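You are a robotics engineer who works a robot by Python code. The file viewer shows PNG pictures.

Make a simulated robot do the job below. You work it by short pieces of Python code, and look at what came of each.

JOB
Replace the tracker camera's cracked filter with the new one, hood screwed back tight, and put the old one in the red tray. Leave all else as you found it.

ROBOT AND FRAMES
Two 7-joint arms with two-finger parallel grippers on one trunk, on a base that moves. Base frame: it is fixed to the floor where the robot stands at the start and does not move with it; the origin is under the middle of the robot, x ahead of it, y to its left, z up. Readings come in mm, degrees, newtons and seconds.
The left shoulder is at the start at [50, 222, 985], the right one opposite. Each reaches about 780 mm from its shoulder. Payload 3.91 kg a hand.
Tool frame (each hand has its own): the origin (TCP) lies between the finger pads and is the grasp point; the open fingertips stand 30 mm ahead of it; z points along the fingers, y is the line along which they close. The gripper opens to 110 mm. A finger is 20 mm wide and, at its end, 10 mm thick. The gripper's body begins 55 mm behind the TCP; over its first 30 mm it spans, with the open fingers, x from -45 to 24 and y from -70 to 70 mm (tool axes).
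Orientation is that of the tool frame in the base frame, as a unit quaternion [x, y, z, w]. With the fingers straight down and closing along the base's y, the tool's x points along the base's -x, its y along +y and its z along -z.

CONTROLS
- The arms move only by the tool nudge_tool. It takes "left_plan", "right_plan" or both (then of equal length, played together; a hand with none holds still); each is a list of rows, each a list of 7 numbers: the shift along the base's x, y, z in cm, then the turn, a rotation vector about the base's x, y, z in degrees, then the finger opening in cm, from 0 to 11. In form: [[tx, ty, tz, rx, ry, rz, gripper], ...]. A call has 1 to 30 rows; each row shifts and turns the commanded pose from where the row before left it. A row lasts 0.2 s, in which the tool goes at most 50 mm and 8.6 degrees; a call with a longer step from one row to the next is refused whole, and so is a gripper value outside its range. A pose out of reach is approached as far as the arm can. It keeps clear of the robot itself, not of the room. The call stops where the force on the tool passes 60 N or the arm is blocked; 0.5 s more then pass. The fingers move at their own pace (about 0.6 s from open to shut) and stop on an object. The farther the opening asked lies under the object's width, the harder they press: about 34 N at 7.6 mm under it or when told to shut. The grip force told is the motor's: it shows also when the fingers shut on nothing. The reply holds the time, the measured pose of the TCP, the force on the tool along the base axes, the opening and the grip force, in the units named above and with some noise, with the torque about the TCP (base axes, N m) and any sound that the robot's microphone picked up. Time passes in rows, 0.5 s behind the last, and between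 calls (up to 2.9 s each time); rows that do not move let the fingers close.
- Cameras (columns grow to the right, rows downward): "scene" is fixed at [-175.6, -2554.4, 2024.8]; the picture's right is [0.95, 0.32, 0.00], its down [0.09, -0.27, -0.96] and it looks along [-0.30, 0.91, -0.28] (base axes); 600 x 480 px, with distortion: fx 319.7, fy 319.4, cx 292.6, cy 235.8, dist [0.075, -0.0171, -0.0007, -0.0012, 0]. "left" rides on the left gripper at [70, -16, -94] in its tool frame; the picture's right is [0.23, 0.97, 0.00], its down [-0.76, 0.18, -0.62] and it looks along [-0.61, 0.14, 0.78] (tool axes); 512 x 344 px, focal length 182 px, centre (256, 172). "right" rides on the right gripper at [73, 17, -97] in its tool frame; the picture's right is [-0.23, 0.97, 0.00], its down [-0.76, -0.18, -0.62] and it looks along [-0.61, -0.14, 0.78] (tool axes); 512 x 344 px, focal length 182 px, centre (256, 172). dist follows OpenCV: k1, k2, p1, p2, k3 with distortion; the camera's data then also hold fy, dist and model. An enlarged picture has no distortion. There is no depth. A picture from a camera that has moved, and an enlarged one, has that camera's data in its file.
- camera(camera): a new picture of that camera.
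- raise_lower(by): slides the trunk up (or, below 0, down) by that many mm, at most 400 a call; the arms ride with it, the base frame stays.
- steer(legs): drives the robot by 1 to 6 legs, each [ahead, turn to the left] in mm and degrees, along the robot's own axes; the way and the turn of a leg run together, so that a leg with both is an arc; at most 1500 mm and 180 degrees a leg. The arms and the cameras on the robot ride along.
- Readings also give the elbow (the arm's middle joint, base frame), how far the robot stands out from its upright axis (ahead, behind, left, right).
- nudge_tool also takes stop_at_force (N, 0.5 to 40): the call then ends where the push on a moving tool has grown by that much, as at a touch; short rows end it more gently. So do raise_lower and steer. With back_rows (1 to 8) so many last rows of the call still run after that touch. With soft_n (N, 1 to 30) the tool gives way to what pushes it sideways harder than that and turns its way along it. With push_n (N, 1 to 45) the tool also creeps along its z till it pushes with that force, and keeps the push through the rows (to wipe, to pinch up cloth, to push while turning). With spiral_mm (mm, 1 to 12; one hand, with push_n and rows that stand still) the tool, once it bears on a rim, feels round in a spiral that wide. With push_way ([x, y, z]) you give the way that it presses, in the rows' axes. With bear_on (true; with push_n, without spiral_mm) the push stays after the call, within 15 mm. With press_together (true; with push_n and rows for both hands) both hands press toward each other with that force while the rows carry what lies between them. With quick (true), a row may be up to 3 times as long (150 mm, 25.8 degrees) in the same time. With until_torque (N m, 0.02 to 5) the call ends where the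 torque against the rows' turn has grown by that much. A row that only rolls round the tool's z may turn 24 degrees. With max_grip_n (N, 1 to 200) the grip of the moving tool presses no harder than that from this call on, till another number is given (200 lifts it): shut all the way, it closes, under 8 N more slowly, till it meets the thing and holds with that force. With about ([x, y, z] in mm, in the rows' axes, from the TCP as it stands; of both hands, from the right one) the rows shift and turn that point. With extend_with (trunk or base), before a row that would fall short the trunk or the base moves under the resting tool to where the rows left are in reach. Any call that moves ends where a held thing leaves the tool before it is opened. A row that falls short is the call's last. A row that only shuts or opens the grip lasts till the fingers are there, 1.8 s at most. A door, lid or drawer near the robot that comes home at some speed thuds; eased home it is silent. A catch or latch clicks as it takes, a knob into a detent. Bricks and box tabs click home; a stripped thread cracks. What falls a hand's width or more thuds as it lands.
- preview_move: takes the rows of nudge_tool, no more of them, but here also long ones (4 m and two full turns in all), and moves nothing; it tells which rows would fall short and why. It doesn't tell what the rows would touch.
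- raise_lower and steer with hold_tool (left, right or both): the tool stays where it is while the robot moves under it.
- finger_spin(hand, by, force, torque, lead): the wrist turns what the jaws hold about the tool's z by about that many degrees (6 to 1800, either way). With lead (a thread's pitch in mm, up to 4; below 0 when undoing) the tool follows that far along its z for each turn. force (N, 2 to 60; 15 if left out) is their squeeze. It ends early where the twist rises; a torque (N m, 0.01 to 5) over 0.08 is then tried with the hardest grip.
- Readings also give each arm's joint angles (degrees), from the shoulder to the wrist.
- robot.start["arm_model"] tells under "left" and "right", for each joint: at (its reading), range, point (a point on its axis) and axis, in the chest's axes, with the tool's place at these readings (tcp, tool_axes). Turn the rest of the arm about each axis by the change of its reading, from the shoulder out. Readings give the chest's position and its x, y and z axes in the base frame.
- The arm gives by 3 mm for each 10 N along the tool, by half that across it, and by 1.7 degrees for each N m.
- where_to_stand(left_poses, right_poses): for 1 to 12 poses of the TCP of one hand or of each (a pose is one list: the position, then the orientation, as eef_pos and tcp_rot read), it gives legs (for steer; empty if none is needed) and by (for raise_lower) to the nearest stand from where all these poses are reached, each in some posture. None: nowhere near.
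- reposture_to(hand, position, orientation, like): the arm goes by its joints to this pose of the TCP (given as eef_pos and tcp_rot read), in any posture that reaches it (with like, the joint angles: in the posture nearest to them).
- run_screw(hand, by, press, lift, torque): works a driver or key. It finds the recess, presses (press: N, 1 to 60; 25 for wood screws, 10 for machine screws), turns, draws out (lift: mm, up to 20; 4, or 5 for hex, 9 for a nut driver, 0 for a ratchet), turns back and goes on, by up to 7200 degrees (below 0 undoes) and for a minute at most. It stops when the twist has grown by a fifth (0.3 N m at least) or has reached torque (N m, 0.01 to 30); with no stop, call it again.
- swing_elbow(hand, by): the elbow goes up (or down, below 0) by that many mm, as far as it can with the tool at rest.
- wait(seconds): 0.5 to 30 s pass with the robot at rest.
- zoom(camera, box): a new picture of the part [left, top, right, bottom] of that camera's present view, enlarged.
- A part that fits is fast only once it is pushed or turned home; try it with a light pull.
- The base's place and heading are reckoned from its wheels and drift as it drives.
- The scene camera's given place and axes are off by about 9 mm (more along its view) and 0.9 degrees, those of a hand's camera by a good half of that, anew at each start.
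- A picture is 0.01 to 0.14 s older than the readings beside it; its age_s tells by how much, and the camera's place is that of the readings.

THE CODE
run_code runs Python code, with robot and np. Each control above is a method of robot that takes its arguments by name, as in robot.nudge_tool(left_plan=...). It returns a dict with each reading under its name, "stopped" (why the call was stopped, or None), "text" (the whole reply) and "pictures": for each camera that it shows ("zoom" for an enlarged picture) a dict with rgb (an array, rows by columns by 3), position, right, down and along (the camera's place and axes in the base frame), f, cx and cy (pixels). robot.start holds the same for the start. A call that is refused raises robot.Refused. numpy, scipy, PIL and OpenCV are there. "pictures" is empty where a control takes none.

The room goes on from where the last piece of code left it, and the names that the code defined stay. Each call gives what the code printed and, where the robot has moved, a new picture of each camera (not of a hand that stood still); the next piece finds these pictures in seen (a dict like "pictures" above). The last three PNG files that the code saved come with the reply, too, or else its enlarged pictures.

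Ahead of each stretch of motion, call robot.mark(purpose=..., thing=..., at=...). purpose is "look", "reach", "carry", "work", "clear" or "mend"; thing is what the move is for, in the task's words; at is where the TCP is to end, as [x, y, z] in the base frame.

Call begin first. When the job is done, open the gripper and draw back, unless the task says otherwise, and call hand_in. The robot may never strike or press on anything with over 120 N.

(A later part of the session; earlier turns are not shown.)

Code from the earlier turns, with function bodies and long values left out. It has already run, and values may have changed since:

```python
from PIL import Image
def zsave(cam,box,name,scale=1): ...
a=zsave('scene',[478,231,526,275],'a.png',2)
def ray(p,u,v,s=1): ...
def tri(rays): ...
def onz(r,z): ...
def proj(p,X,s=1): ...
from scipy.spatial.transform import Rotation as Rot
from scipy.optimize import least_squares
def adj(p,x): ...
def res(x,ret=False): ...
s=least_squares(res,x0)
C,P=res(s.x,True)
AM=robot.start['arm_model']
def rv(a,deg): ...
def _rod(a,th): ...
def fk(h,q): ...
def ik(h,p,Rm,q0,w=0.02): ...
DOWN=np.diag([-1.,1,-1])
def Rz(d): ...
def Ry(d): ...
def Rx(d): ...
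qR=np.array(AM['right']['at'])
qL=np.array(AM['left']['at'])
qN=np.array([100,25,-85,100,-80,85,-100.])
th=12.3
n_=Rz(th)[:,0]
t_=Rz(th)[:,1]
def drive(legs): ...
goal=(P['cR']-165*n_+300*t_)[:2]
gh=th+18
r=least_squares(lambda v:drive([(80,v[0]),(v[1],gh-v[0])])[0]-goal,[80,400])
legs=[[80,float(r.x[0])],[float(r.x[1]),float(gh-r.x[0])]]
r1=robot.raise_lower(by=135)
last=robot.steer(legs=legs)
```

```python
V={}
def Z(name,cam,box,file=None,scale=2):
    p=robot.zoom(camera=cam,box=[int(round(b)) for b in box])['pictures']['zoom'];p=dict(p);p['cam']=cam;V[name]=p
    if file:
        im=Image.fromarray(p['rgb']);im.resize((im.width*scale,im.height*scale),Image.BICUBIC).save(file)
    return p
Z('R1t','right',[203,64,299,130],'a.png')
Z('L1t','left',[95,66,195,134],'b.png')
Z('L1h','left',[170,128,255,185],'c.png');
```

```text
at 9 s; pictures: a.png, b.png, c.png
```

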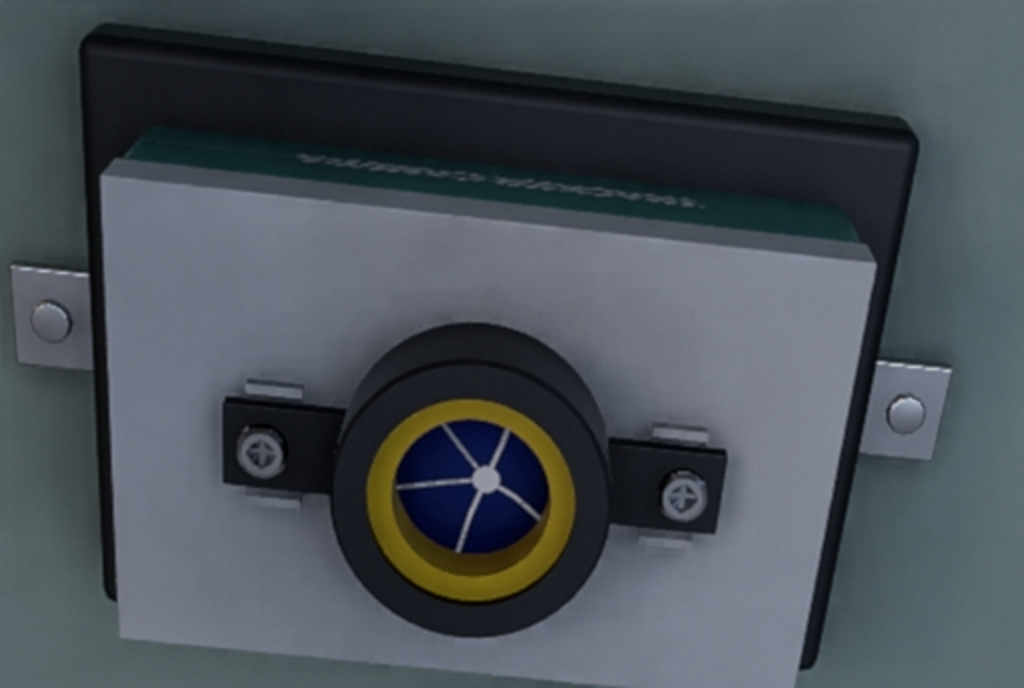

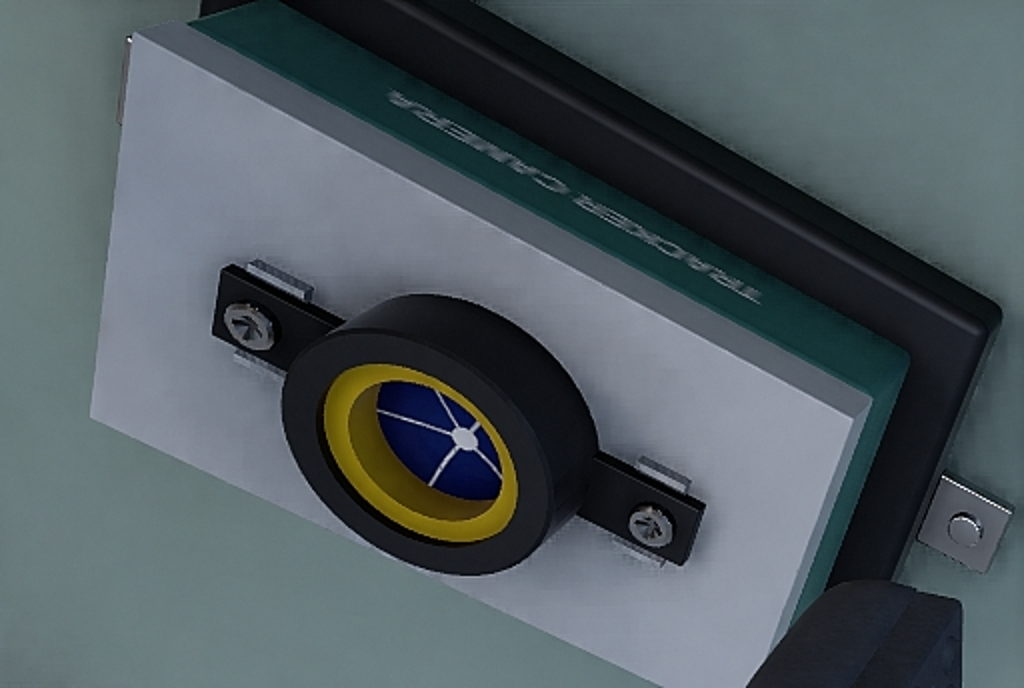

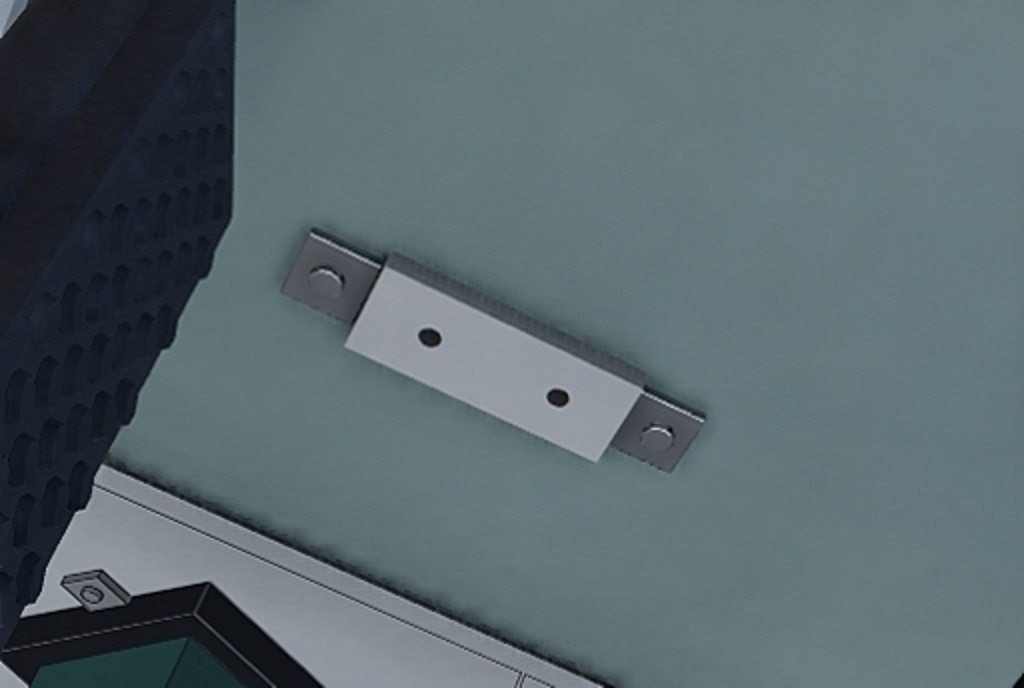

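```python
Z('R1d','right',[100,68,235,158],'a.png')
Z('L1d','left',[0,28,135,118],'b.png')
Z('L1f','left',[25,115,115,175],'c.png');
Z('R1f','right',[160,155,245,212])
Z('R1h','right',[280,115,365,172]);
```

```text
at 9 s; pictures: a.png, b.png, c.png
```

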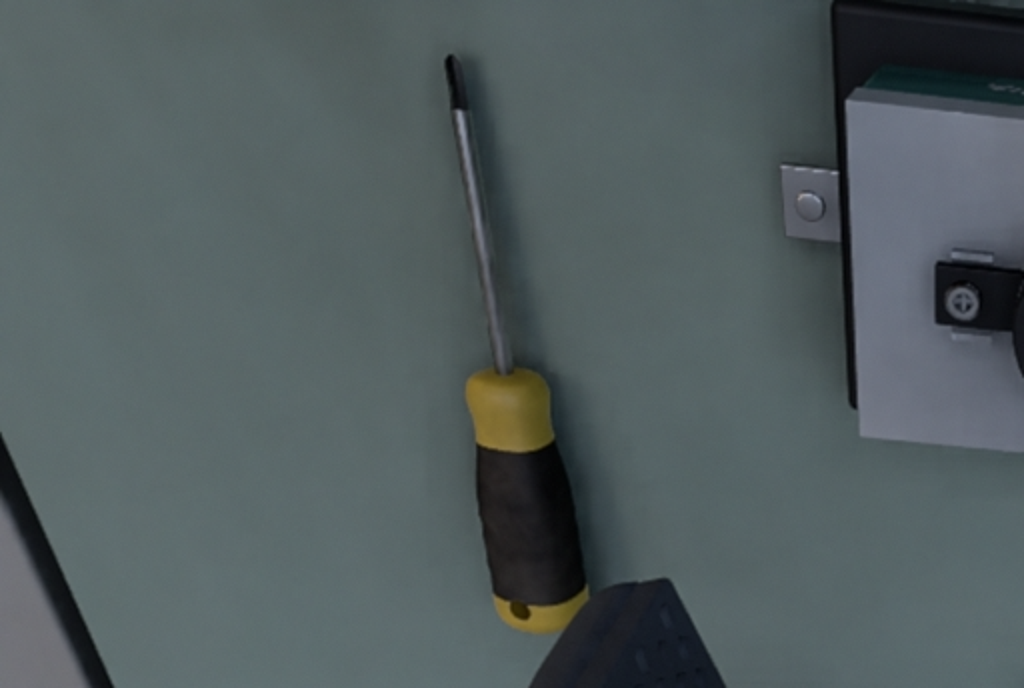

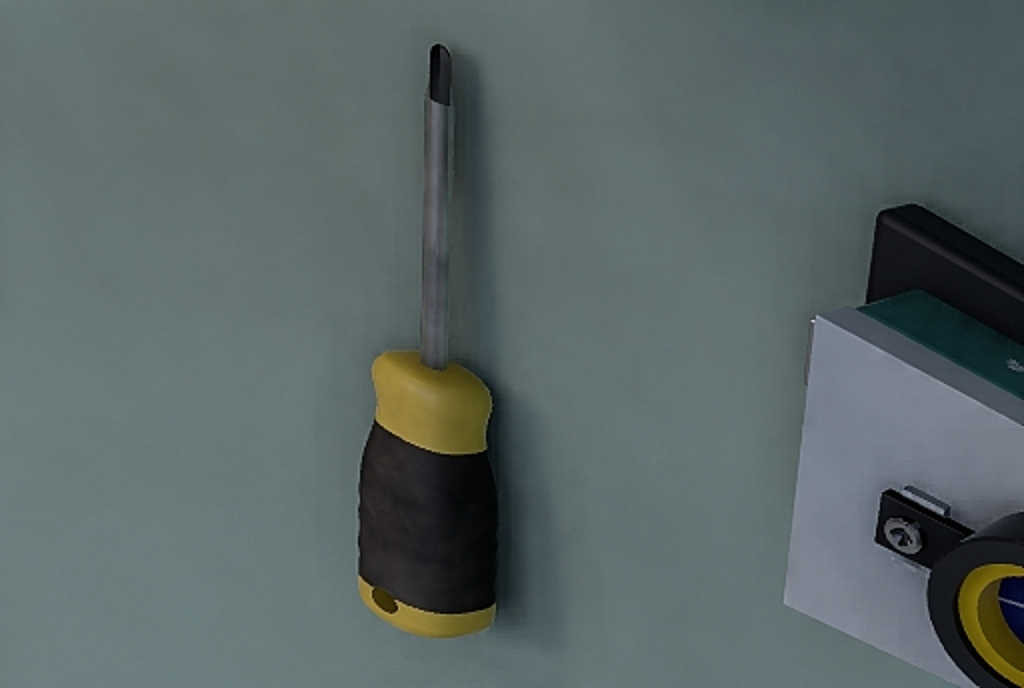

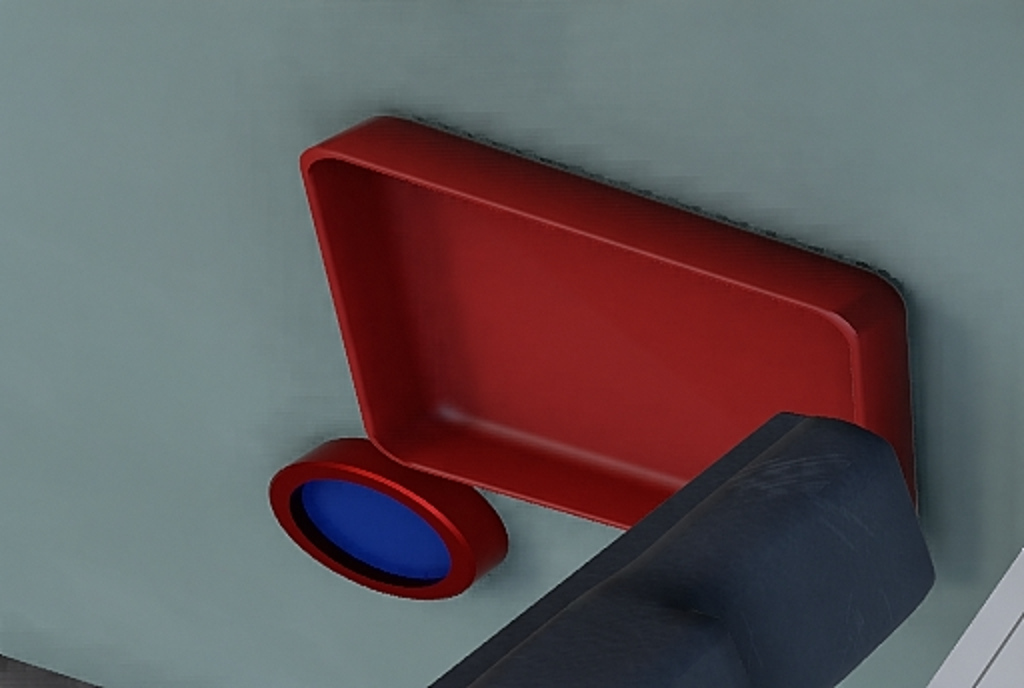

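```python
import cv2
def show(name,file,scale=2):
    im=Image.fromarray(V[name]['rgb']);im.resize((im.width*scale,im.height*scale),Image.BICUBIC).save(file)
show('R1f','a.png');show('R1h','b.png')
# rectify card from scene zoom
src=np.float32([[556,64],[1046,356],[535,938],[118,584]])/2
M=cv2.getPerspectiveTransform(src,np.float32([[0,0],[1400,0],[1400,990],[0,990]]))
Image.fromarray(cv2.warpPerspective(a['rgb'],M,(1400,990),flags=cv2.INTER_CUBIC)).save('c.png')
```

```text
at 9 s; pictures: a.png, b.png, c.png
```

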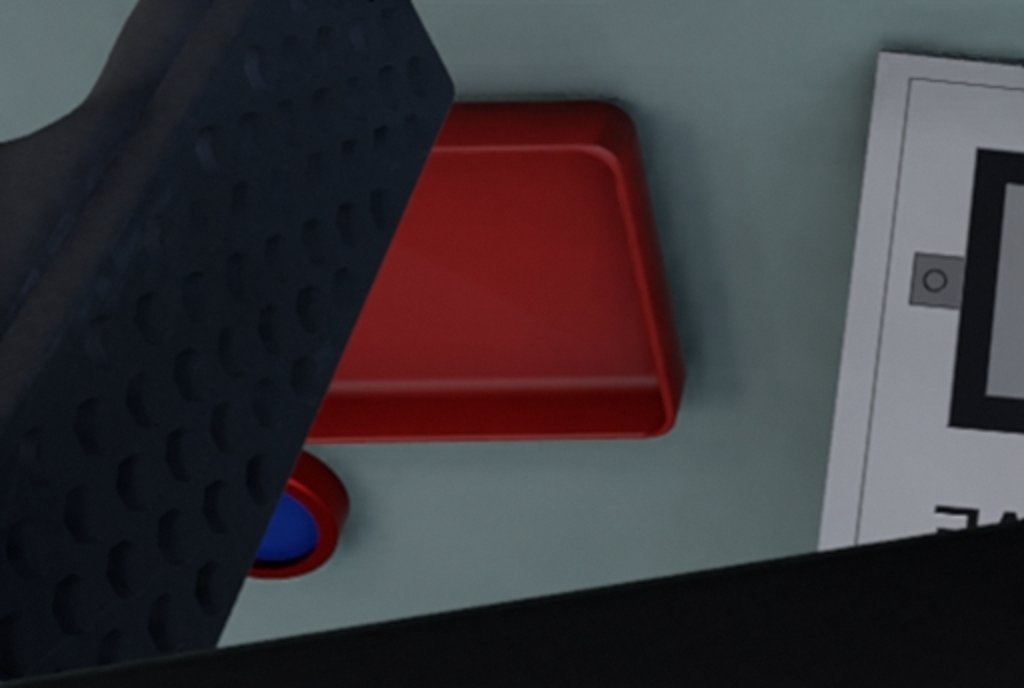

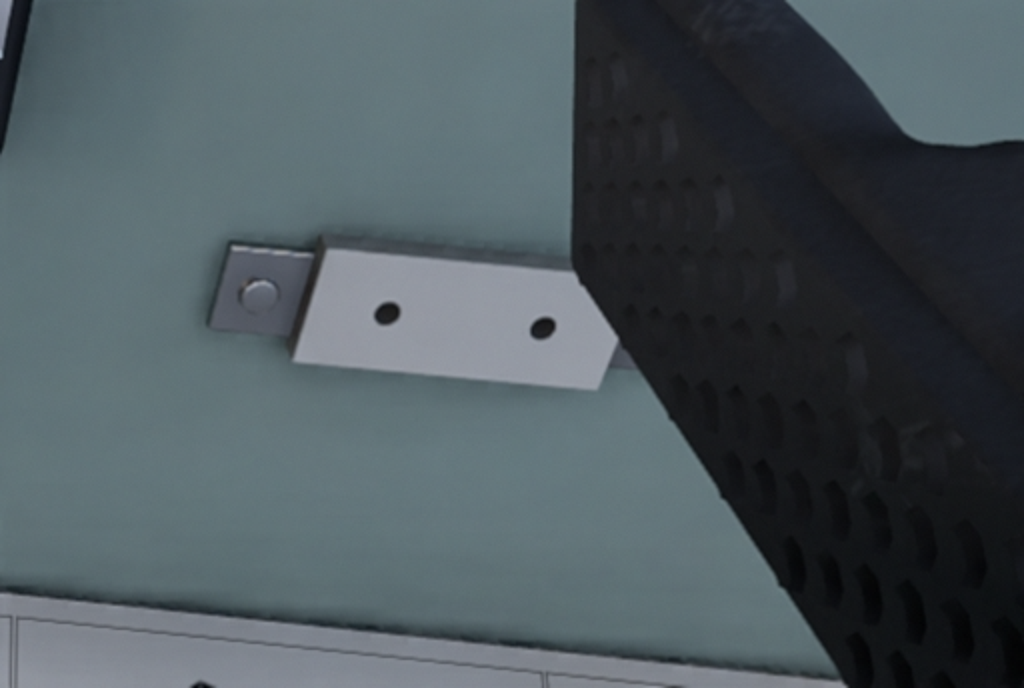

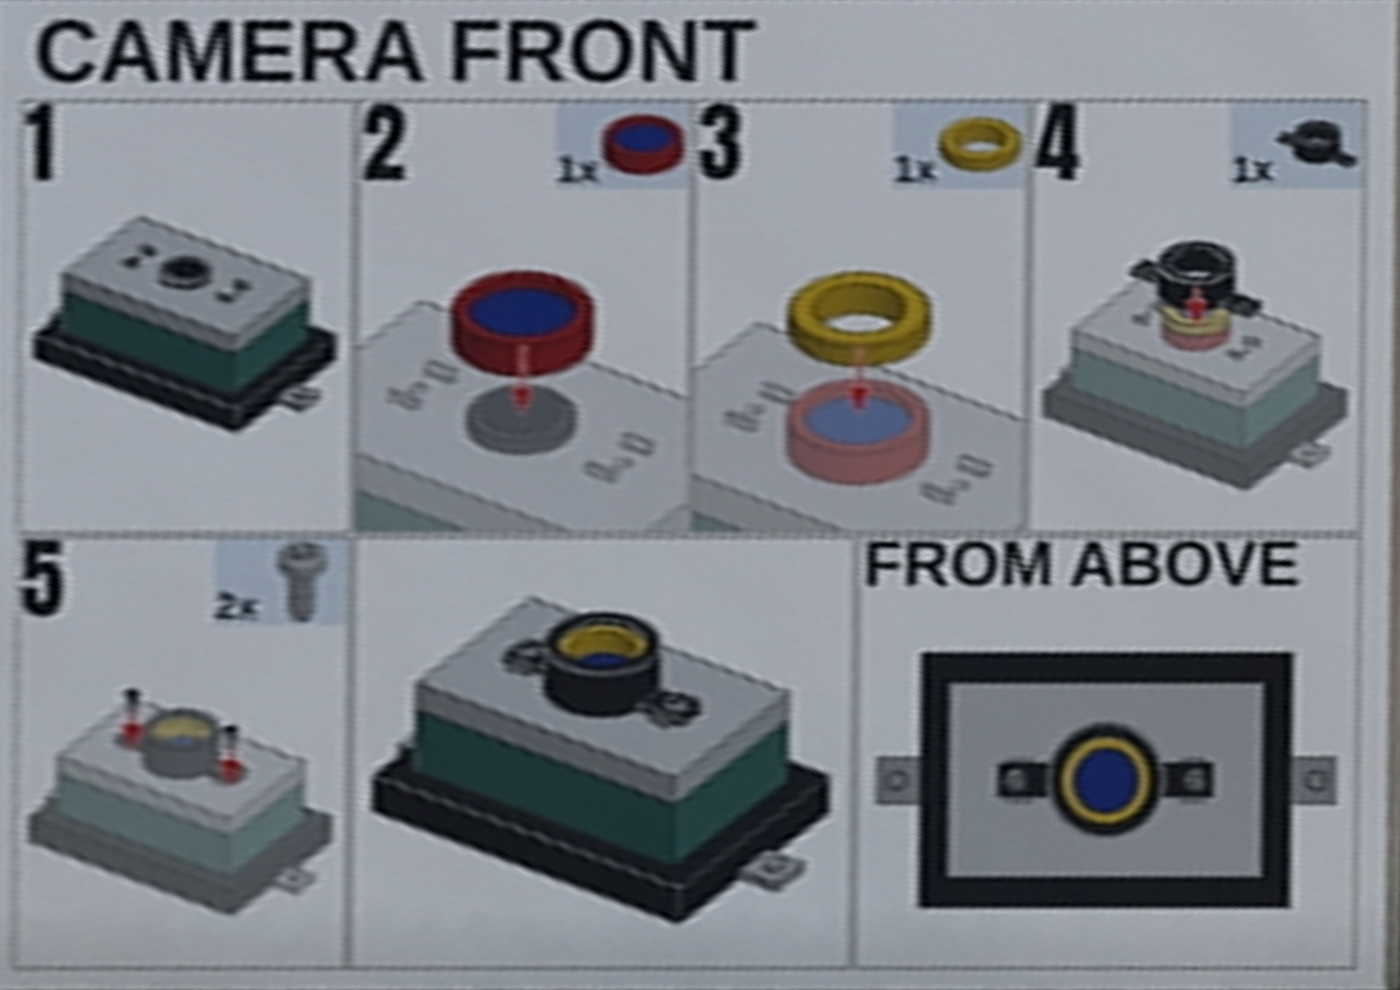

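```python
NOM={'left':(np.array([70,-16,-94.]),None),'right':(np.array([73,17,-97.]),None)}
def camR(p): 
    M=np.array([p['right'],p['down'],p['along']],float).T
    U,_,Wt=np.linalg.svd(M);return U@Wt
for h in ('left','right'):
    p=robot.start['pictures'][h]
    Rt=np.array(AM[h]['tool_axes']).T
    print(h,np.round(Rt.T@camR(p),4).tolist())
    p=seen[h];Rt2=Rot.from_quat(last[h+'_tcp_rot']).as_matrix()
    print(np.round(Rt2.T@camR(p),4).tolist(),Rt2.T@(p['position']-last[h+'_eef_pos']))
Z('Rfa','right',[145,132,230,189]);Z('Rfb','right',[300,102,385,159])
Z('Lfa','left',[135,112,220,169]);Z('Lfb','left',[285,142,370,199])
def tile(names,file,cols=2,scale=1.5):
    ims=[Image.fromarray(V[n]['rgb'] if isinstance(n,str) else n) for n in names]
    ims=[i.resize((int(i.width*scale),int(i.height*scale)),Image.BICUBIC) for i in ims]
    w,h=ims[0].size;T=Image.new('RGB',(w*cols,h*((len(ims)+cols-1)//cols)))
    for k,i in enumerate(ims):T.paste(i,((k%cols)*w,(k//cols)*h))
    T.save(file)
gam=lambda a,g=0.55:(255*(a/255.)**g).astype(np.uint8)
tile([gam(V[n]['rgb']) for n in ('Rfa','Rfb','Lfa','Lfb')],'a.png',scale=1)
print(type(last['left_tcp_rot']),list(last['left_tcp_rot']))
```

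```text
left [[0.2272, -0.7615, -0.6071], [0.9738, 0.1778, 0.1415], [0.0002, -0.6234, 0.7819]]
[[0.2272, -0.762, -0.6064], [0.9739, 0.1772, 0.1422], [-0.0009, -0.6228, 0.7824]] [ 70.6 -16.3 -92.3]
right [[-0.2272, -0.7619, -0.6066], [0.9738, -0.1783, -0.1408], [-0.0009, -0.6227, 0.7824]]
[[-0.2263, -0.7604, -0.6087], [0.974, -0.176, -0.1424], [0.0011, -0.6252, 0.7805]] [ 74.   15.8 -97.7]
<class 'list'> [-0.262, 0.965, 0.0, 0.0]
at 9 s; pictures: a.png
```

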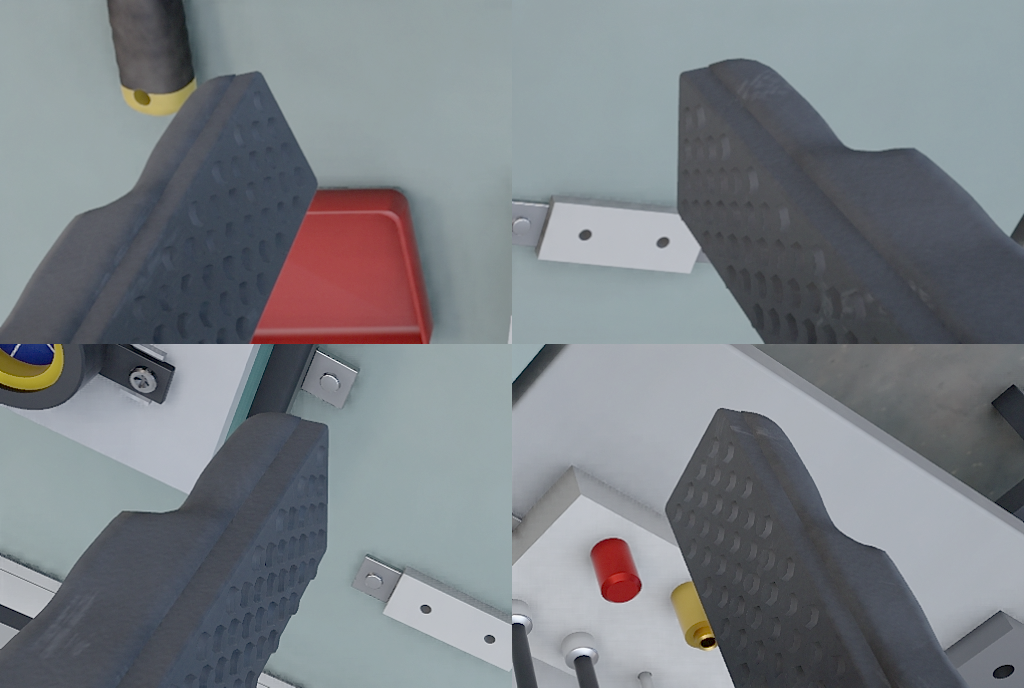

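```python
def ortho(M):
    U,_,Wt=np.linalg.svd(np.array(M));return U@Wt
NOM={'left':(np.array([70.2,-16.4,-93.8]),ortho([[0.2272,-0.7617,-0.6068],[0.9738,0.1777,0.1416],[0,-0.6231,0.7821]])),
     'right':(np.array([73.2,17.0,-97.4]),ortho([[-0.2272,-0.7617,-0.6068],[0.9738,-0.1777,-0.1416],[0,-0.6231,0.7821]]))}
CAL={'left':np.zeros(6),'right':np.zeros(6),'scene':s.x[:6].copy()}
def toolpose(p):
    c,Rc=NOM[p['cam']];Rt=camR(p)@Rc.T
    return np.array(p['position'])-Rt@c,Rt
def cal(p,CALx=None,dv=None):
    if isinstance(p,str): p=V[p]
    x=(CALx or CAL)[p['cam']]
    if p['cam']=='scene': return adj(p,x)
    t,Rt=toolpose(p);c,Rc=NOM[p['cam']]
    if dv is not None:
        Rt=Rot.from_rotvec(np.radians(dv[:3])).as_matrix()@Rt;t=np.array(p['position'])+dv[3:]-Rt@c
    M=Rt@Rot.from_rotvec(np.radians(x[:3])).as_matrix()@Rc
    q=dict(p);q['position']=t+Rt@(c+x[3:]);q['right'],q['down'],q['along']=M.T
    return q
OBS=[]
def ob(view,s=2,sig=0.5,**k):
    for n,uv in k.items():
        OBS[:]=[o for o in OBS if not(o[0]==view and o[1]==n)]
        OBS.append((view,n,(np.array(uv,float)+0.5)/s-0.5,sig))
ob('R1t',A=(101,175),B=(876,263),D=(120,637),bR=(51,322),bL=(906,415),sR=(261,453),sL=(684,497),crack=(486,480))
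ob('L1t',A=(133,34),B=(854,419),D=(90,416),bL=(964,530),sR=(248,327),sL=(650,526),crack=(465,439))
ob('R1h',h1=(387,313),h2=(543,328),hb=(260,296),k1=(328,249),k2=(293,361),k3=(597,389))
ob('L1h',h1=(430,337),h2=(558,398),hb=(325,282),k1=(386,266),k2=(345,346),k3=(597,461))
ob('R1d',sig=1.5,dtip=(451,55),dneck=(504,373),dhole=(520,610));ob('L1d',sig=1.5,dtip=(440,44),dneck=(433,368),dhole=(385,599))
FING=[('Rfa',1,-1,(260,70)),('Rfa',-1,-1,(318,184)),('Rfb',1,1,(168,72)),('Rfb',-1,1,(166,213)),('Lfa',1,-1,(328,80)),('Lfa',-1,-1,(327,207)),('Lfb',1,1,(207,62)),('Lfb',-1,1,(153,166))]
PT={};DV={}
def skey(p): return (p['cam'],)+tuple(np.round(p['position'],1))
EXTRA=[]
def BA(verbose=True):
    from collections import Counter
    cnt=Counter(n for n,k in {(o[1],skey(V[o[0]])) for o in OBS})
    O=[o for o in OBS if cnt[o[1]]>1]
    names=sorted({o[1] for o in O});st=sorted({skey(V[o[0]]) for o in O if V[o[0]]['cam']!='scene'})
    X0=[tri([ray(cal(o[0]),*o[2]) for o in O if o[1]==n])[0] for n in names]
    x0=np.r_[CAL['left'],CAL['right'],CAL['scene'],10,55,30,np.zeros(6*len(st)),np.ravel(X0)]
    views=sorted({o[0] for o in O})
    def f(x,ret=False):
        Cx={'left':x[:6],'right':x[6:12],'scene':x[12:18]}
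        dv=dict(zip(st,x[21:21+6*len(st)].reshape(-1,6)));Pn=dict(zip(names,x[21+6*len(st):].reshape(-1,3)))
        r=[x[0:3]/0.35,x[3:6]/3,x[6:9]/0.35,x[9:12]/3,x[12:15]/0.7,x[15:18]/12,(x[18:21]-[10,55,30])/[1,0.3,0.4]]
        for d in dv.values(): r+=[d[:3]/0.05,d[3:]/0.3]
        for v,sx,sy,uv in FING:
            t,Rt=toolpose(V[v]);r.append((proj(cal(v,Cx),t+Rt@(x[18:21]*[sx,sy,1]))-uv)/1.5)
        cv={v:cal(v,Cx,dv.get(skey(V[v]))) for v in views}
        ro=[(proj(cv[o[0]],Pn[o[1]])-o[2])/o[3] for o in O]
        for grp in (['A','B','C','D'],['bR','bL','hb'],['sR','sL'],['h1','h2','k1','k2','k3']):
            zs=np.array([Pn[g][2] for g in grp if g in Pn]);r.append((zs-zs.mean())/0.15)
        for e in EXTRA: r.append(np.atleast_1d(e(Pn,Cx)))
        if ret: return Cx,dv,Pn,ro
        return np.concatenate(r+ro)
    so=least_squares(f,x0,loss='soft_l1',f_scale=2.0)
    Cx,dv,Pn,ro=f(so.x,True);CAL.update(Cx);PT.update(Pn);DV.update(dv)
    sd=np.sqrt(np.diag(np.linalg.inv(so.jac.T@so.jac)))
    if verbose:
        print('cost',round(so.cost,1),'n',len(so.fun)-len(x0),'finger',so.x[18:21])
        for i,h in enumerate(Cx): print(h,np.round(Cx[h],2).tolist(),np.round(sd[6*i:6*i+6],2).tolist())
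        for i,n in enumerate(names): print(n,Pn[n],sd[21+6*len(st)+3*i:][:3])
        for o,r in zip(O,ro):
            if np.abs(r).max()>2.5: print('  outlier',o[0],o[1],r)
BA()
```

```text
cost 14.9 n 44 finger [ 9.6 54.8 30.1]
left [-0.34, -0.25, -0.1, 10.04, -2.51, -9.24] [0.12, 0.22, 0.09, 0.72, 0.43, 0.91]
right [0.2, 0.2, -0.16, -4.55, -1.29, -1.8] [0.22, 0.26, 0.12, 0.72, 0.69, 0.93]
scene [0.0, -0.0, 0.0, -0.0, 0.0, 0.0] [0.7, 0.7, 0.7, 12.0, 12.0, 12.0]
A [527.1 489.5 917. ] [2.  1.5 3. ]
B [494.9 647.8 916.9] [2. 1. 3.]
D [626.  508.9 917. ] [2.8 1.4 3. ]
bL [539.7 684.3 848. ] [2.7 1.1 3.9]
crack [560.1 581.3 927. ] [2.2 1.1 2.9]
dhole [761.2 387.2 872.3] [8.  4.6 8.3]
dneck [672.5 374.3 854. ] [5.7 4.2 7.5]
dtip [571.  353.6 845.5] [3.6 3.8 6.4]
h1 [620.2 796.4 849.8] [3.4 1.5 4.1]
h2 [612.3 836.1 849.8] [3.4 1.8 4.1]
hb [626.2 764.4 848. ] [3.4 1.5 3.9]
k1 [608.6 773.9 849.8] [3.3 1.4 4.1]
k2 [639.9 780.2 849.8] [3.6 1.5 4.1]
k3 [623.7 858.7 849.8] [3.5 1.9 4.1]
sL [551.  624.4 925.7] [2.2 1.  2.8]
sR [569.7 532.7 925.7] [2.2 1.3 2.9]
at 9 s; pictures: none, as the robot has not moved
```

```python
from scipy.interpolate import PchipInterpolator
from scipy.spatial.transform import Slerp
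CMD={}
def sync(h,r=None):
    p=dict(robot.camera(camera=h)['pictures'][h]);p['cam']=h
    t,Rt=toolpose(p);g=CMD[h][2] if h in CMD else 110
    CMD[h]=[t,Rt,g];return t,Rt
def meas(h):
    p=dict(robot.camera(camera=h)['pictures'][h]);p['cam']=h
    return toolpose(p)
def dense(h,wps,blend=30):
    P_=[CMD[h][0]];R_=[CMD[h][1]];G_=[CMD[h][2]]
    for w in wps:
        P_.append(np.array(w[0],float) if w[0] is not None else P_[-1]);R_.append(w[1] if len(w)>1 and w[1] is not None else R_[-1]);G_.append(w[2] if len(w)>2 and w[2] is not None else G_[-1])
    P_=np.array(P_);RR=Rot.from_matrix(R_)
    seg=np.maximum(np.maximum(np.linalg.norm(np.diff(P_,axis=0),axis=1),np.degrees((RR[1:]*RR[:-1].inv()).magnitude())*5.8),1e-3)
    S=np.r_[0,np.cumsum(seg)];sl=Slerp(S,RR)
    def at(s_):
        w=min(blend,s_,S[-1]-s_);ss=np.clip(s_+w*np.linspace(-1,1,11),0,S[-1])
        return np.array([np.interp(ss,S,P_[:,i]).mean() for i in range(3)]),sl(ss).mean().as_matrix(),float(np.interp(s_,S,G_))
    return at,S[-1]
def ease(n):
    k=min(3,max(1,n//2));w=np.minimum(1,np.minimum(np.arange(1,n+1),np.arange(n,0,-1))/k);return np.cumsum(w)/w.sum()
def nrows(L,v):
    n=1
    while np.diff(np.r_[0,ease(n)]).max()*L>v and n<30:n+=1
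    return n
def mkrows(h,at,L,n):
    p,Rm,g=CMD[h];rows=[]
    for e in ease(n):
        p2,R2,g2=at(min(e*L,L))
        rows.append([float(x) for x in np.r_[(p2-p)/10,np.degrees(Rot.from_matrix(R2@Rm.T).as_rotvec()),np.clip(g2/10,0,11)]]);p,Rm,g=p2,R2,g2
    return rows,[p,Rm,g]
def rep(r,hs):
    print('t',r['time'],'stopped:',r['stopped'],'chest',r.get('chest position'),*[f'{k}: {r[k]}' for k in r if k not in robot.start and k!='pictures'])
    for h in hs:
        t,Rt=meas(h)
        print(' ',h,'cam-pos',t,'eef',r[h+'_eef_pos'],'err',t-CMD[h][0],np.degrees(Rot.from_matrix(Rt@CMD[h][1].T).as_rotvec()),'F',r[h+'_wrist_force'],'T',r[h+'_wrist_torque'],'open',r[h+'_opening'],r[h+'_gripper_force'],'q',r[h+'_joint angles'])
def go(left=None,right=None,v=42,blend=30,hold=0,preview=False,quiet=False,**kw):
    global last
    W={h:w for h,w in (('left',left),('right',right)) if w}
    D={h:dense(h,w,blend) for h,w in W.items()};n=max(nrows(D[h][1],v) for h in D)
    plans={};ends={}
    for h in D:
        rows,ends[h]=mkrows(h,*D[h],n);plans[h+'_plan']=rows+[[0,0,0,0,0,0,rows[-1][6]]]*hold
    if preview:
        r=robot.preview_move(**plans);print(n,'rows;',r['text']);return r
    last=robot.nudge_tool(**plans,**kw);CMD.update(ends)
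    if not quiet or last['stopped']: rep(last,W)
    if last['stopped']:
        for h in W: sync(h)
    return last
def grip(h,g,n=1,**kw):
    global last
    last=robot.nudge_tool(**{h+'_plan':[[0,0,0,0,0,0,g/10]]*n},**kw);CMD[h][2]=g;rep(last,[h]);return last
def mark(pu,th_,at): robot.mark(purpose=pu,thing=th_,at=[float(round(x,1)) for x in at])
print(sync('left'),sync('right'))
HD=30.4;CH=np.array([271,394.1,1120.8])
def ikw(h,p,Rm,q0=None):
    c=np.array(last['chest position']);B=np.array(last['chest axes'])
    return ik(h,B@(np.array(p)-c),B@Rm,np.array(last[h+'_joint angles']) if q0 is None else q0)
print(ikw('left',[613,641,1210],Rz(HD)@DOWN,qN))
print(ikw('right',[613,641,1090],Rz(HD+80)@Ry(-90)@DOWN,qN))
pre=np.array([686,377,965.])
go(right=[([660,400,1090],Rz(14)@DOWN,80),(pre,Rz(11.5)@DOWN,60)],preview=True,blend=80);
```

```text
(array([ 302.7,  733.3, 1279.7]), array([[-0.9, -0.5, -0. ],
       [-0.5,  0.9,  0. ],
       [ 0. ,  0. , -1. ]])) (array([ 480.1,  576.8, 1243.7]), array([[-0.9, -0.5,  0. ],
       [-0.5,  0.9, -0. ],
       [-0. , -0. , -1. ]]))
(array([ 135.2,   12.9, -103.2,   71.8,  -47.6,  102.1, -121.7]), np.float64(0.004233468491512514))
(array([  94.7,   43.1, -101.7,  115.4, -132.2,  -12.1, -138.9]), np.float64(0.002596076379473707))
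13 rows; every row is in reach
at 9 s; pictures: scene
```

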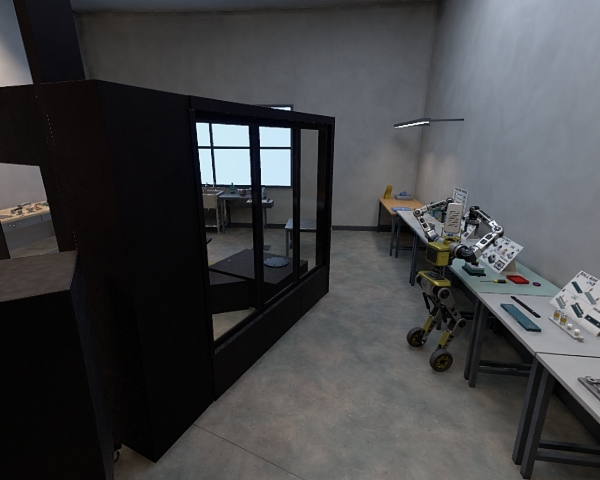

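```python
CMD['left'][1]=Rz(HD)@DOWN;CMD['right'][1]=Rz(HD)@DOWN
mark('reach','screwdriver',pre)
go(right=[([660,400,1090],Rz(14)@DOWN,80),(pre,Rz(11.5)@DOWN,60)],blend=80)
LW=np.array([613,641,1215.])
qlw,_=ikw('left',LW,Rz(HD)@DOWN,np.array([125,20,-88,75,-55,100,-120.]));print(qlw)
mark('reach','screwdriver',LW)
try:
    last=robot.reposture_to(hand='left',position=LW.tolist(),orientation=Rot.from_matrix(Rz(HD)@DOWN).as_quat().tolist(),like=qlw.tolist())
    CMD['left'][:2]=[LW,Rz(HD)@DOWN];rep(last,['left','right'])
except robot.Refused as e: print('refused',e)
```

```text
t 12.2 stopped: None chest [270.0, 394.4, 1120.2] right joints allow a turn about the tool's z of: [270.0, -70.0]
  right cam-pos [687.9 380.6 964.3] eef [688.4, 379.5, 964.5] err [ 1.9  3.6 -0.7] [0.  0.1 0.1] F [-0.5, 0.1, -0.2] T [-0.01, -0.02, 0.03] open 58.9 0.1 q [103.7, 60.9, -98.5, 125.1, -82.5, 88.9, -97.6]
[ 137.6   11.8 -106.7   70.3  -44.7  101.3 -123.7]
refused it found no way there; nothing moved
at 12 s; pictures: scene, right
```

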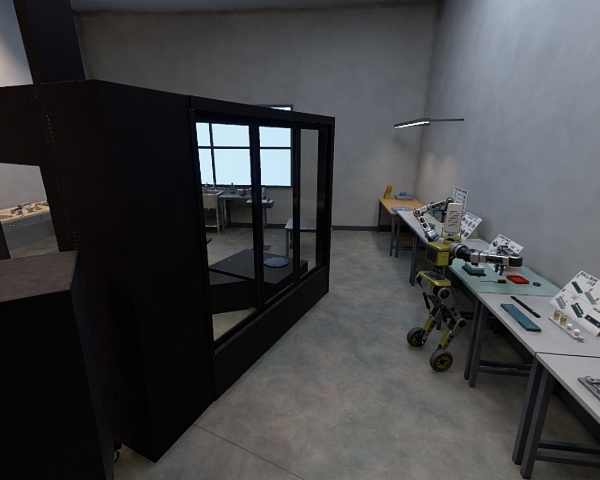

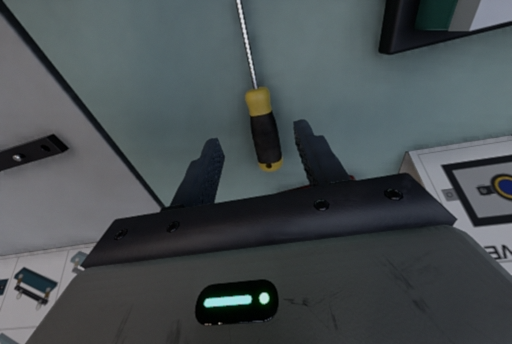

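```python
go(left=[(LW,None,60)],preview=True)
q0=np.array(last['left_joint angles'])
def jl(h,q0,q1):
    ps=np.array([fk(h,q0+(q1-q0)*t)[0] for t in np.linspace(0,1,21)]);a_,b_=ps[0],ps[-1];d=(b_-a_)/np.linalg.norm(b_-a_)
    tt=np.clip((ps-a_)@d,0,np.linalg.norm(b_-a_))
    return np.linalg.norm(ps-a_-np.outer(tt,d),axis=1).max(),min(a_[2],b_[2])-ps[:,2].min()
print(jl('left',q0,qlw))
for pr in [(420,40,95),(400,120,80),(380,200,60),(350,280,60),(330,300,0),(380,200,0),(300,350,0)]:
    for qq in ([125,20,-88,75,-55,100,-120.],[100,50,-60,85,-55,110,-120.]):
        q1,e=ik('left',np.array(pr,float),DOWN,np.array(qq));print(pr,q1,round(e,1),jl('left',q0,q1))
Z('R2d','right',[178,65,348,179],'a.png')
Z('R2t','right',[365,0,512,99],'b.png');
```

```text
10 rows; left hand would fall short: row 7, 8, 9, 10 (row 7: joint 2 at its end (1 is at the shoulder); short by 40.0 mm and 0.0 degrees; another posture of the arm reaches the last pose; with extend_with the robot looks for a place from which the rows are in reach)
(np.float64(158.96014421439514), np.float64(15.580041264386438))
(420, 40, 95) [ 137.7   11.9 -106.6   70.5  -44.6  101.3 -123.7] 0.0 (np.float64(158.6228411315097), np.float64(15.570623322262435))
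(420, 40, 95) [ 135.3   12.5 -102.7   70.5  -47.7  103.1 -122. ] 0.0 (np.float64(161.8170175761105), np.float64(17.734228057716635))
(400, 120, 80) [ 139.3   27.9 -107.    86.6  -47.7  100.9 -123.8] 0.0 (np.float64(140.08099763387207), np.float64(10.627988552632516))
(400, 120, 80) [ 136.5   28.6 -102.9   86.6  -50.1  102.8 -122.1] 0.0 (np.float64(143.1070253726417), np.float64(12.465421497214876))
(380, 200, 60) [ 141.    43.2 -108.8   98.   -51.9  102.7 -127.1] 0.0 (np.float64(131.3714976875431), np.float64(10.012417210425667))
(380, 200, 60) [ 138.    43.9 -104.6   98.   -53.5  104.6 -125.7] 0.0 (np.float64(133.12893990970153), np.float64(10.937505365464439))
(350, 280, 60) [ 146.8   57.2 -112.1  103.3  -54.8  109.3 -133.7] 0.0 (np.float64(123.33589133246852), np.float64(18.90302358402154))
(350, 280, 60) [ 144.2   57.7 -108.5  103.3  -55.7  110.6 -132.8] 0.0 (np.float64(124.46795342467587), np.float64(18.92929566506794))
(330, 300, 0) [ 140.5   68.2 -109.2  115.3  -61.3  107.4 -131.6] 0.0 (np.float64(111.54839528780263), np.float64(2.1199540663775025))
(330, 300, 0) [ 136.    68.7 -103.9  115.3  -62.1  109.  -130.7] 0.0 (np.float64(112.27841476508131), np.float64(1.970360697397041))
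(380, 200, 0) [ 133.1   47.6 -106.7  106.8  -58.4   97.4 -123. ] 0.0 (np.float64(127.1352467950984), np.float64(0.0))
(380, 200, 0) [ 128.6   48.3 -101.   106.8  -60.4  100.1 -121.4] 0.0 (np.float64(129.69170503412505), np.float64(0.0))
(300, 350, 0) [ 146.9   78.7 -111.7  117.3  -63.6  115.  -137.6] 0.0 (np.float64(103.08606934969562), np.float64(3.9047459323963665))
(300, 350, 0) [ 146.9   78.7 -111.7  117.3  -63.6  115.  -137.6] 0.0 (np.float64(103.08594325084466), np.float64(3.9039695262691367))
at 12 s; pictures: scene, a.png, b.png
```

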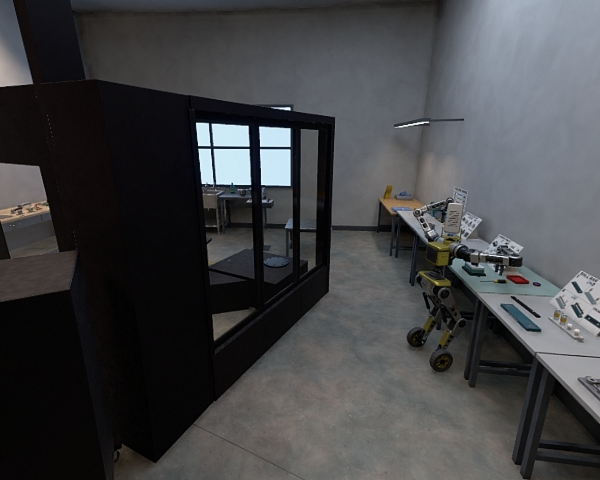

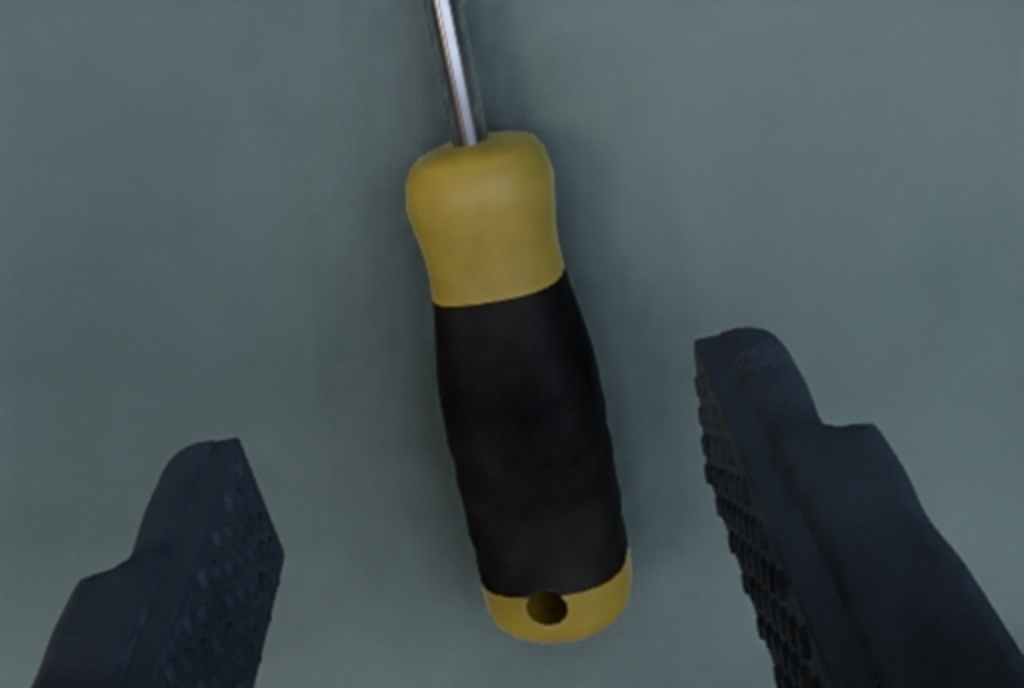

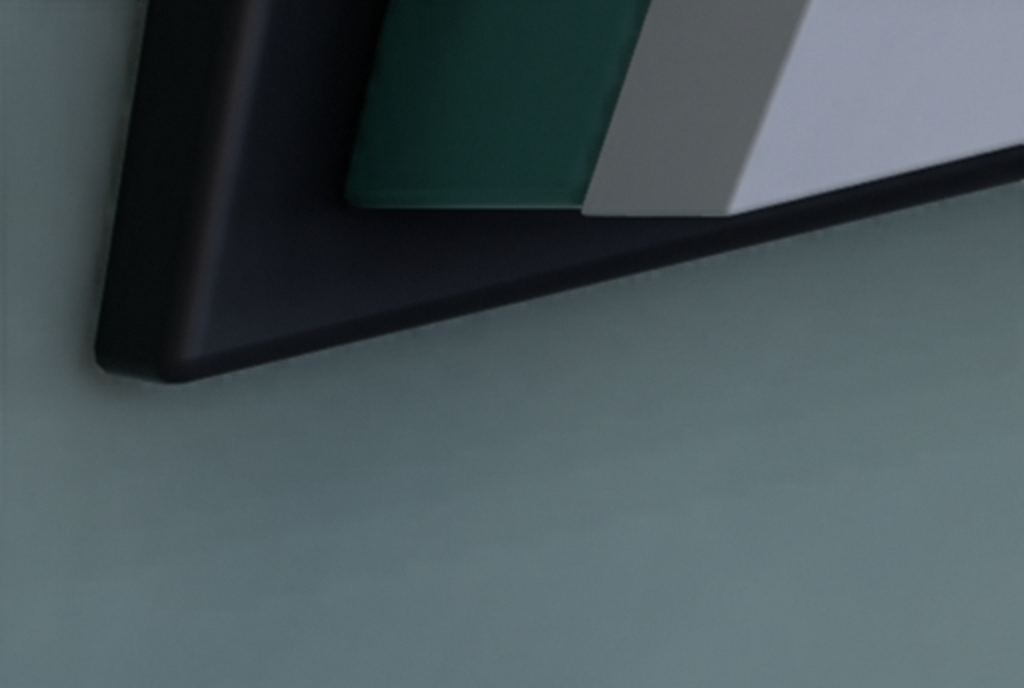

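```python
ob('R2t',D=(728,215));ob('R2d',sig=1.0,dneck=(469,143),dhole=(547,608))
BA()
for t in np.linspace(0,1,11):
    p_,R_,pts=fk('left',q0+(qlw-q0)*t);print(round(t,1),p_,np.round(R_[:,2],2).tolist(),'cam',p_+R_@NOM['left'][0],'elbow',pts[3],'wrist',pts[5])
```

```text
cost 17.9 n 50 finger [ 9.6 54.9 30.1]
left [-0.37, -0.34, -0.17, 10.3, -2.74, -9.17] [0.11, 0.12, 0.08, 0.56, 0.4, 0.86]
right [-0.14, 0.2, -0.3, -4.4, -2.32, -2.11] [0.13, 0.12, 0.1, 0.5, 0.44, 0.84]
scene [-0.0, -0.0, -0.0, -0.0, -0.0, -0.0] [0.7, 0.7, 0.7, 12.0, 12.0, 12.0]
A [524.3 492.4 923.2] [0.6 0.6 1.1]
B [492.5 648.5 923.2] [0.7 0.7 1.1]
D [621.6 511.8 923.2] [0.6 0.7 1.1]
bL [536.1 684.7 856. ] [1.  0.8 1.6]
crack [557.1 582.9 932.5] [0.8 0.6 1.4]
dhole [750.5 394.3 883.5] [1.8 0.6 2.4]
dneck [666.3 380.2 862.9] [0.9 0.5 2.4]
dtip [566.6 359.9 854.7] [2.3 2.5 4.8]
h1 [615.2 795.3 858.2] [1.3 0.9 1.7]
h2 [607.4 834.5 858.2] [1.3 1.  1.7]
hb [621.3 763.9 856.1] [1.2 0.9 1.6]
k1 [603.7 773.  858.2] [1.3 0.9 1.7]
k2 [634.6 779.3 858.2] [1.3 0.9 1.7]
k3 [618.6 856.7 858.2] [1.4 1.  1.7]
sL [548.  625.4 931.4] [0.7 0.7 1.3]
sR [566.5 535.  931.4] [0.7 0.7 1.3]
0.0 [200.2 276.  159.3] [-0.0, 0.0, -1.0] cam [130.  259.6 253.2] elbow [ -5.4 424.8 211.9] wrist [200.3 276.1 349.3]
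0.1 [205.7 331.4 154.7] [0.1, -0.28, -0.95] cam [128.9 332.6 244.7] elbow [-19.2 469.1 152.4] wrist [187.  385.  336.1]
0.2 [223.9 370.8 134.2] [0.15, -0.52, -0.84] cam [143.8 391.7 218.7] elbow [ -6.9 500.6  90.8] wrist [195.9 469.7 294. ]
0.3 [258.  384.8 108.2] [0.13, -0.7, -0.71] cam [179.6 425.6 186.8] elbow [ 29.9 517.4  38.5] wrist [234.2 517.2 242.4]
0.4 [303.2 368.9  87.8] [0.04, -0.8, -0.6] cam [232.  427.  162.3] elbow [ 84.8 518.5   4.9] wrist [296.1 520.9 201.5]
0.5 [348.8 324.7  79.3] [-0.09, -0.83, -0.55] cam [289.  394.4 153.9] elbow [147.7 504.   -3.9] wrist [365.5 482.1 184.4]
0.6 [384.  260.1  81.1] [-0.21, -0.78, -0.59] cam [336.2 332.5 161.6] elbow [207.5 475.2  13.1] wrist [423.8 408.9 192.3]
0.7 [403.5 187.2  86.7] [-0.29, -0.67, -0.69] cam [363.4 251.4 177.5] elbow [253.5 434.1  52. ] wrist [457.9 314.4 216.9]
0.8 [410.5 119.5  89.5] [-0.28, -0.49, -0.82] cam [369.1 164.5 190.9] elbow [278.1 383.2 105.2] wrist [464.3 213.2 245.8]
0.9 [413.6  68.3  89.5] [-0.18, -0.26, -0.95] cam [361.   85.  194.1] elbow [277.7 325.5 162.7] wrist [448.6 118.7 269.3]
1.0 [420.6  39.6  94.8] [0.0, -0.0, -1.0] cam [350.4  23.1 188.6] elbow [253.4 264.1 214.2] wrist [420.6  39.7 284.8]
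at 12 s; pictures: none, as the robot has not moved
```

```python
def cv_(n): return cal(n,None,DV.get(skey(V[n])))
def plane(n,a_,b_,s=2):
    o,d1=ray(cv_(n),*a_,s);_,d2=ray(cv_(n),*b_,s);nn=np.cross(d1,d2);nn/=np.linalg.norm(nn);return nn,nn@o
pl=[plane('R2d',(443,0),(469,143)),plane('L1d',(439,101),(433,368)),plane('R1d',(459,109),(504,373)),
    plane('R2d',(443,0),(557,570)),plane('L1d',(439,101),(428,590))]
N=np.array([p_[0] for p_ in pl]);dd=np.array([p_[1] for p_ in pl])
def atx(x): return np.r_[x,np.linalg.lstsq(N[:,1:],dd-N[:,0]*x,rcond=None)[0]]
a0=atx(666);ax=atx(766)-atx(566);ax/=np.linalg.norm(ax);print(atx(566),a0,atx(766),np.degrees(np.arctan2(ax[1],ax[0])))
def prof(n,uv):
    o,d=ray(cv_(n),*uv,2);nn=np.cross(d,ax);nn/=np.linalg.norm(nn)
    t=np.linalg.lstsq(np.c_[ax,-d],o-a0,rcond=None)[0];return round(t[0],1),round((o-a0)@nn,1)
for uv in [(407,195),(553,175),(430,285),(560,255),(437,380),(595,355),(455,470),(612,450),(483,587),(629,550),(560,642),(469,143),(456,140),(483,135)]: print(uv,prof('R2d',uv))
print(prof('R1d',(451,55)),prof('L1d',(440,44)))
# table height from card corner and tab corner
print(onz(ray(cv_('R2t'),96,357,2),848), onz(ray(cv_('R1t'),100,22,2),848))
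Z('R2c','right',[380,125,465,182],'a.png');Z('S2','scene',[455,245,545,305],'b.png');
```

```text
[566.  361.9 858.2] [666.  380.4 863.3] [766.  398.9 868.5] 10.490395426163339
(407, 195) (np.float64(6.0), np.float64(12.6))
(553, 175) (np.float64(8.1), np.float64(-13.0))
(430, 285) (np.float64(22.0), np.float64(12.1))
(560, 255) (np.float64(21.8), np.float64(-12.0))
(437, 380) (np.float64(39.8), np.float64(14.9))
(595, 355) (np.float64(41.4), np.float64(-15.6))
(455, 470) (np.float64(59.0), np.float64(15.5))
(612, 450) (np.float64(61.6), np.float64(-16.3))
(483, 587) (np.float64(87.4), np.float64(15.4))
(629, 550) (np.float64(85.3), np.float64(-16.8))
(560, 642) (np.float64(106.4), np.float64(1.4))
(469, 143) (np.float64(0.2), np.float64(0.3))
(456, 140) (np.float64(-0.8), np.float64(2.3))
(483, 135) (np.float64(-0.6), np.float64(-2.3))
(np.float64(-102.0), np.float64(0.0)) (np.float64(-103.7), np.float64(-0.1))
[638.  502.6 848. ] [512.3 475.8 848. ]
at 12 s; pictures: a.png, b.png
```

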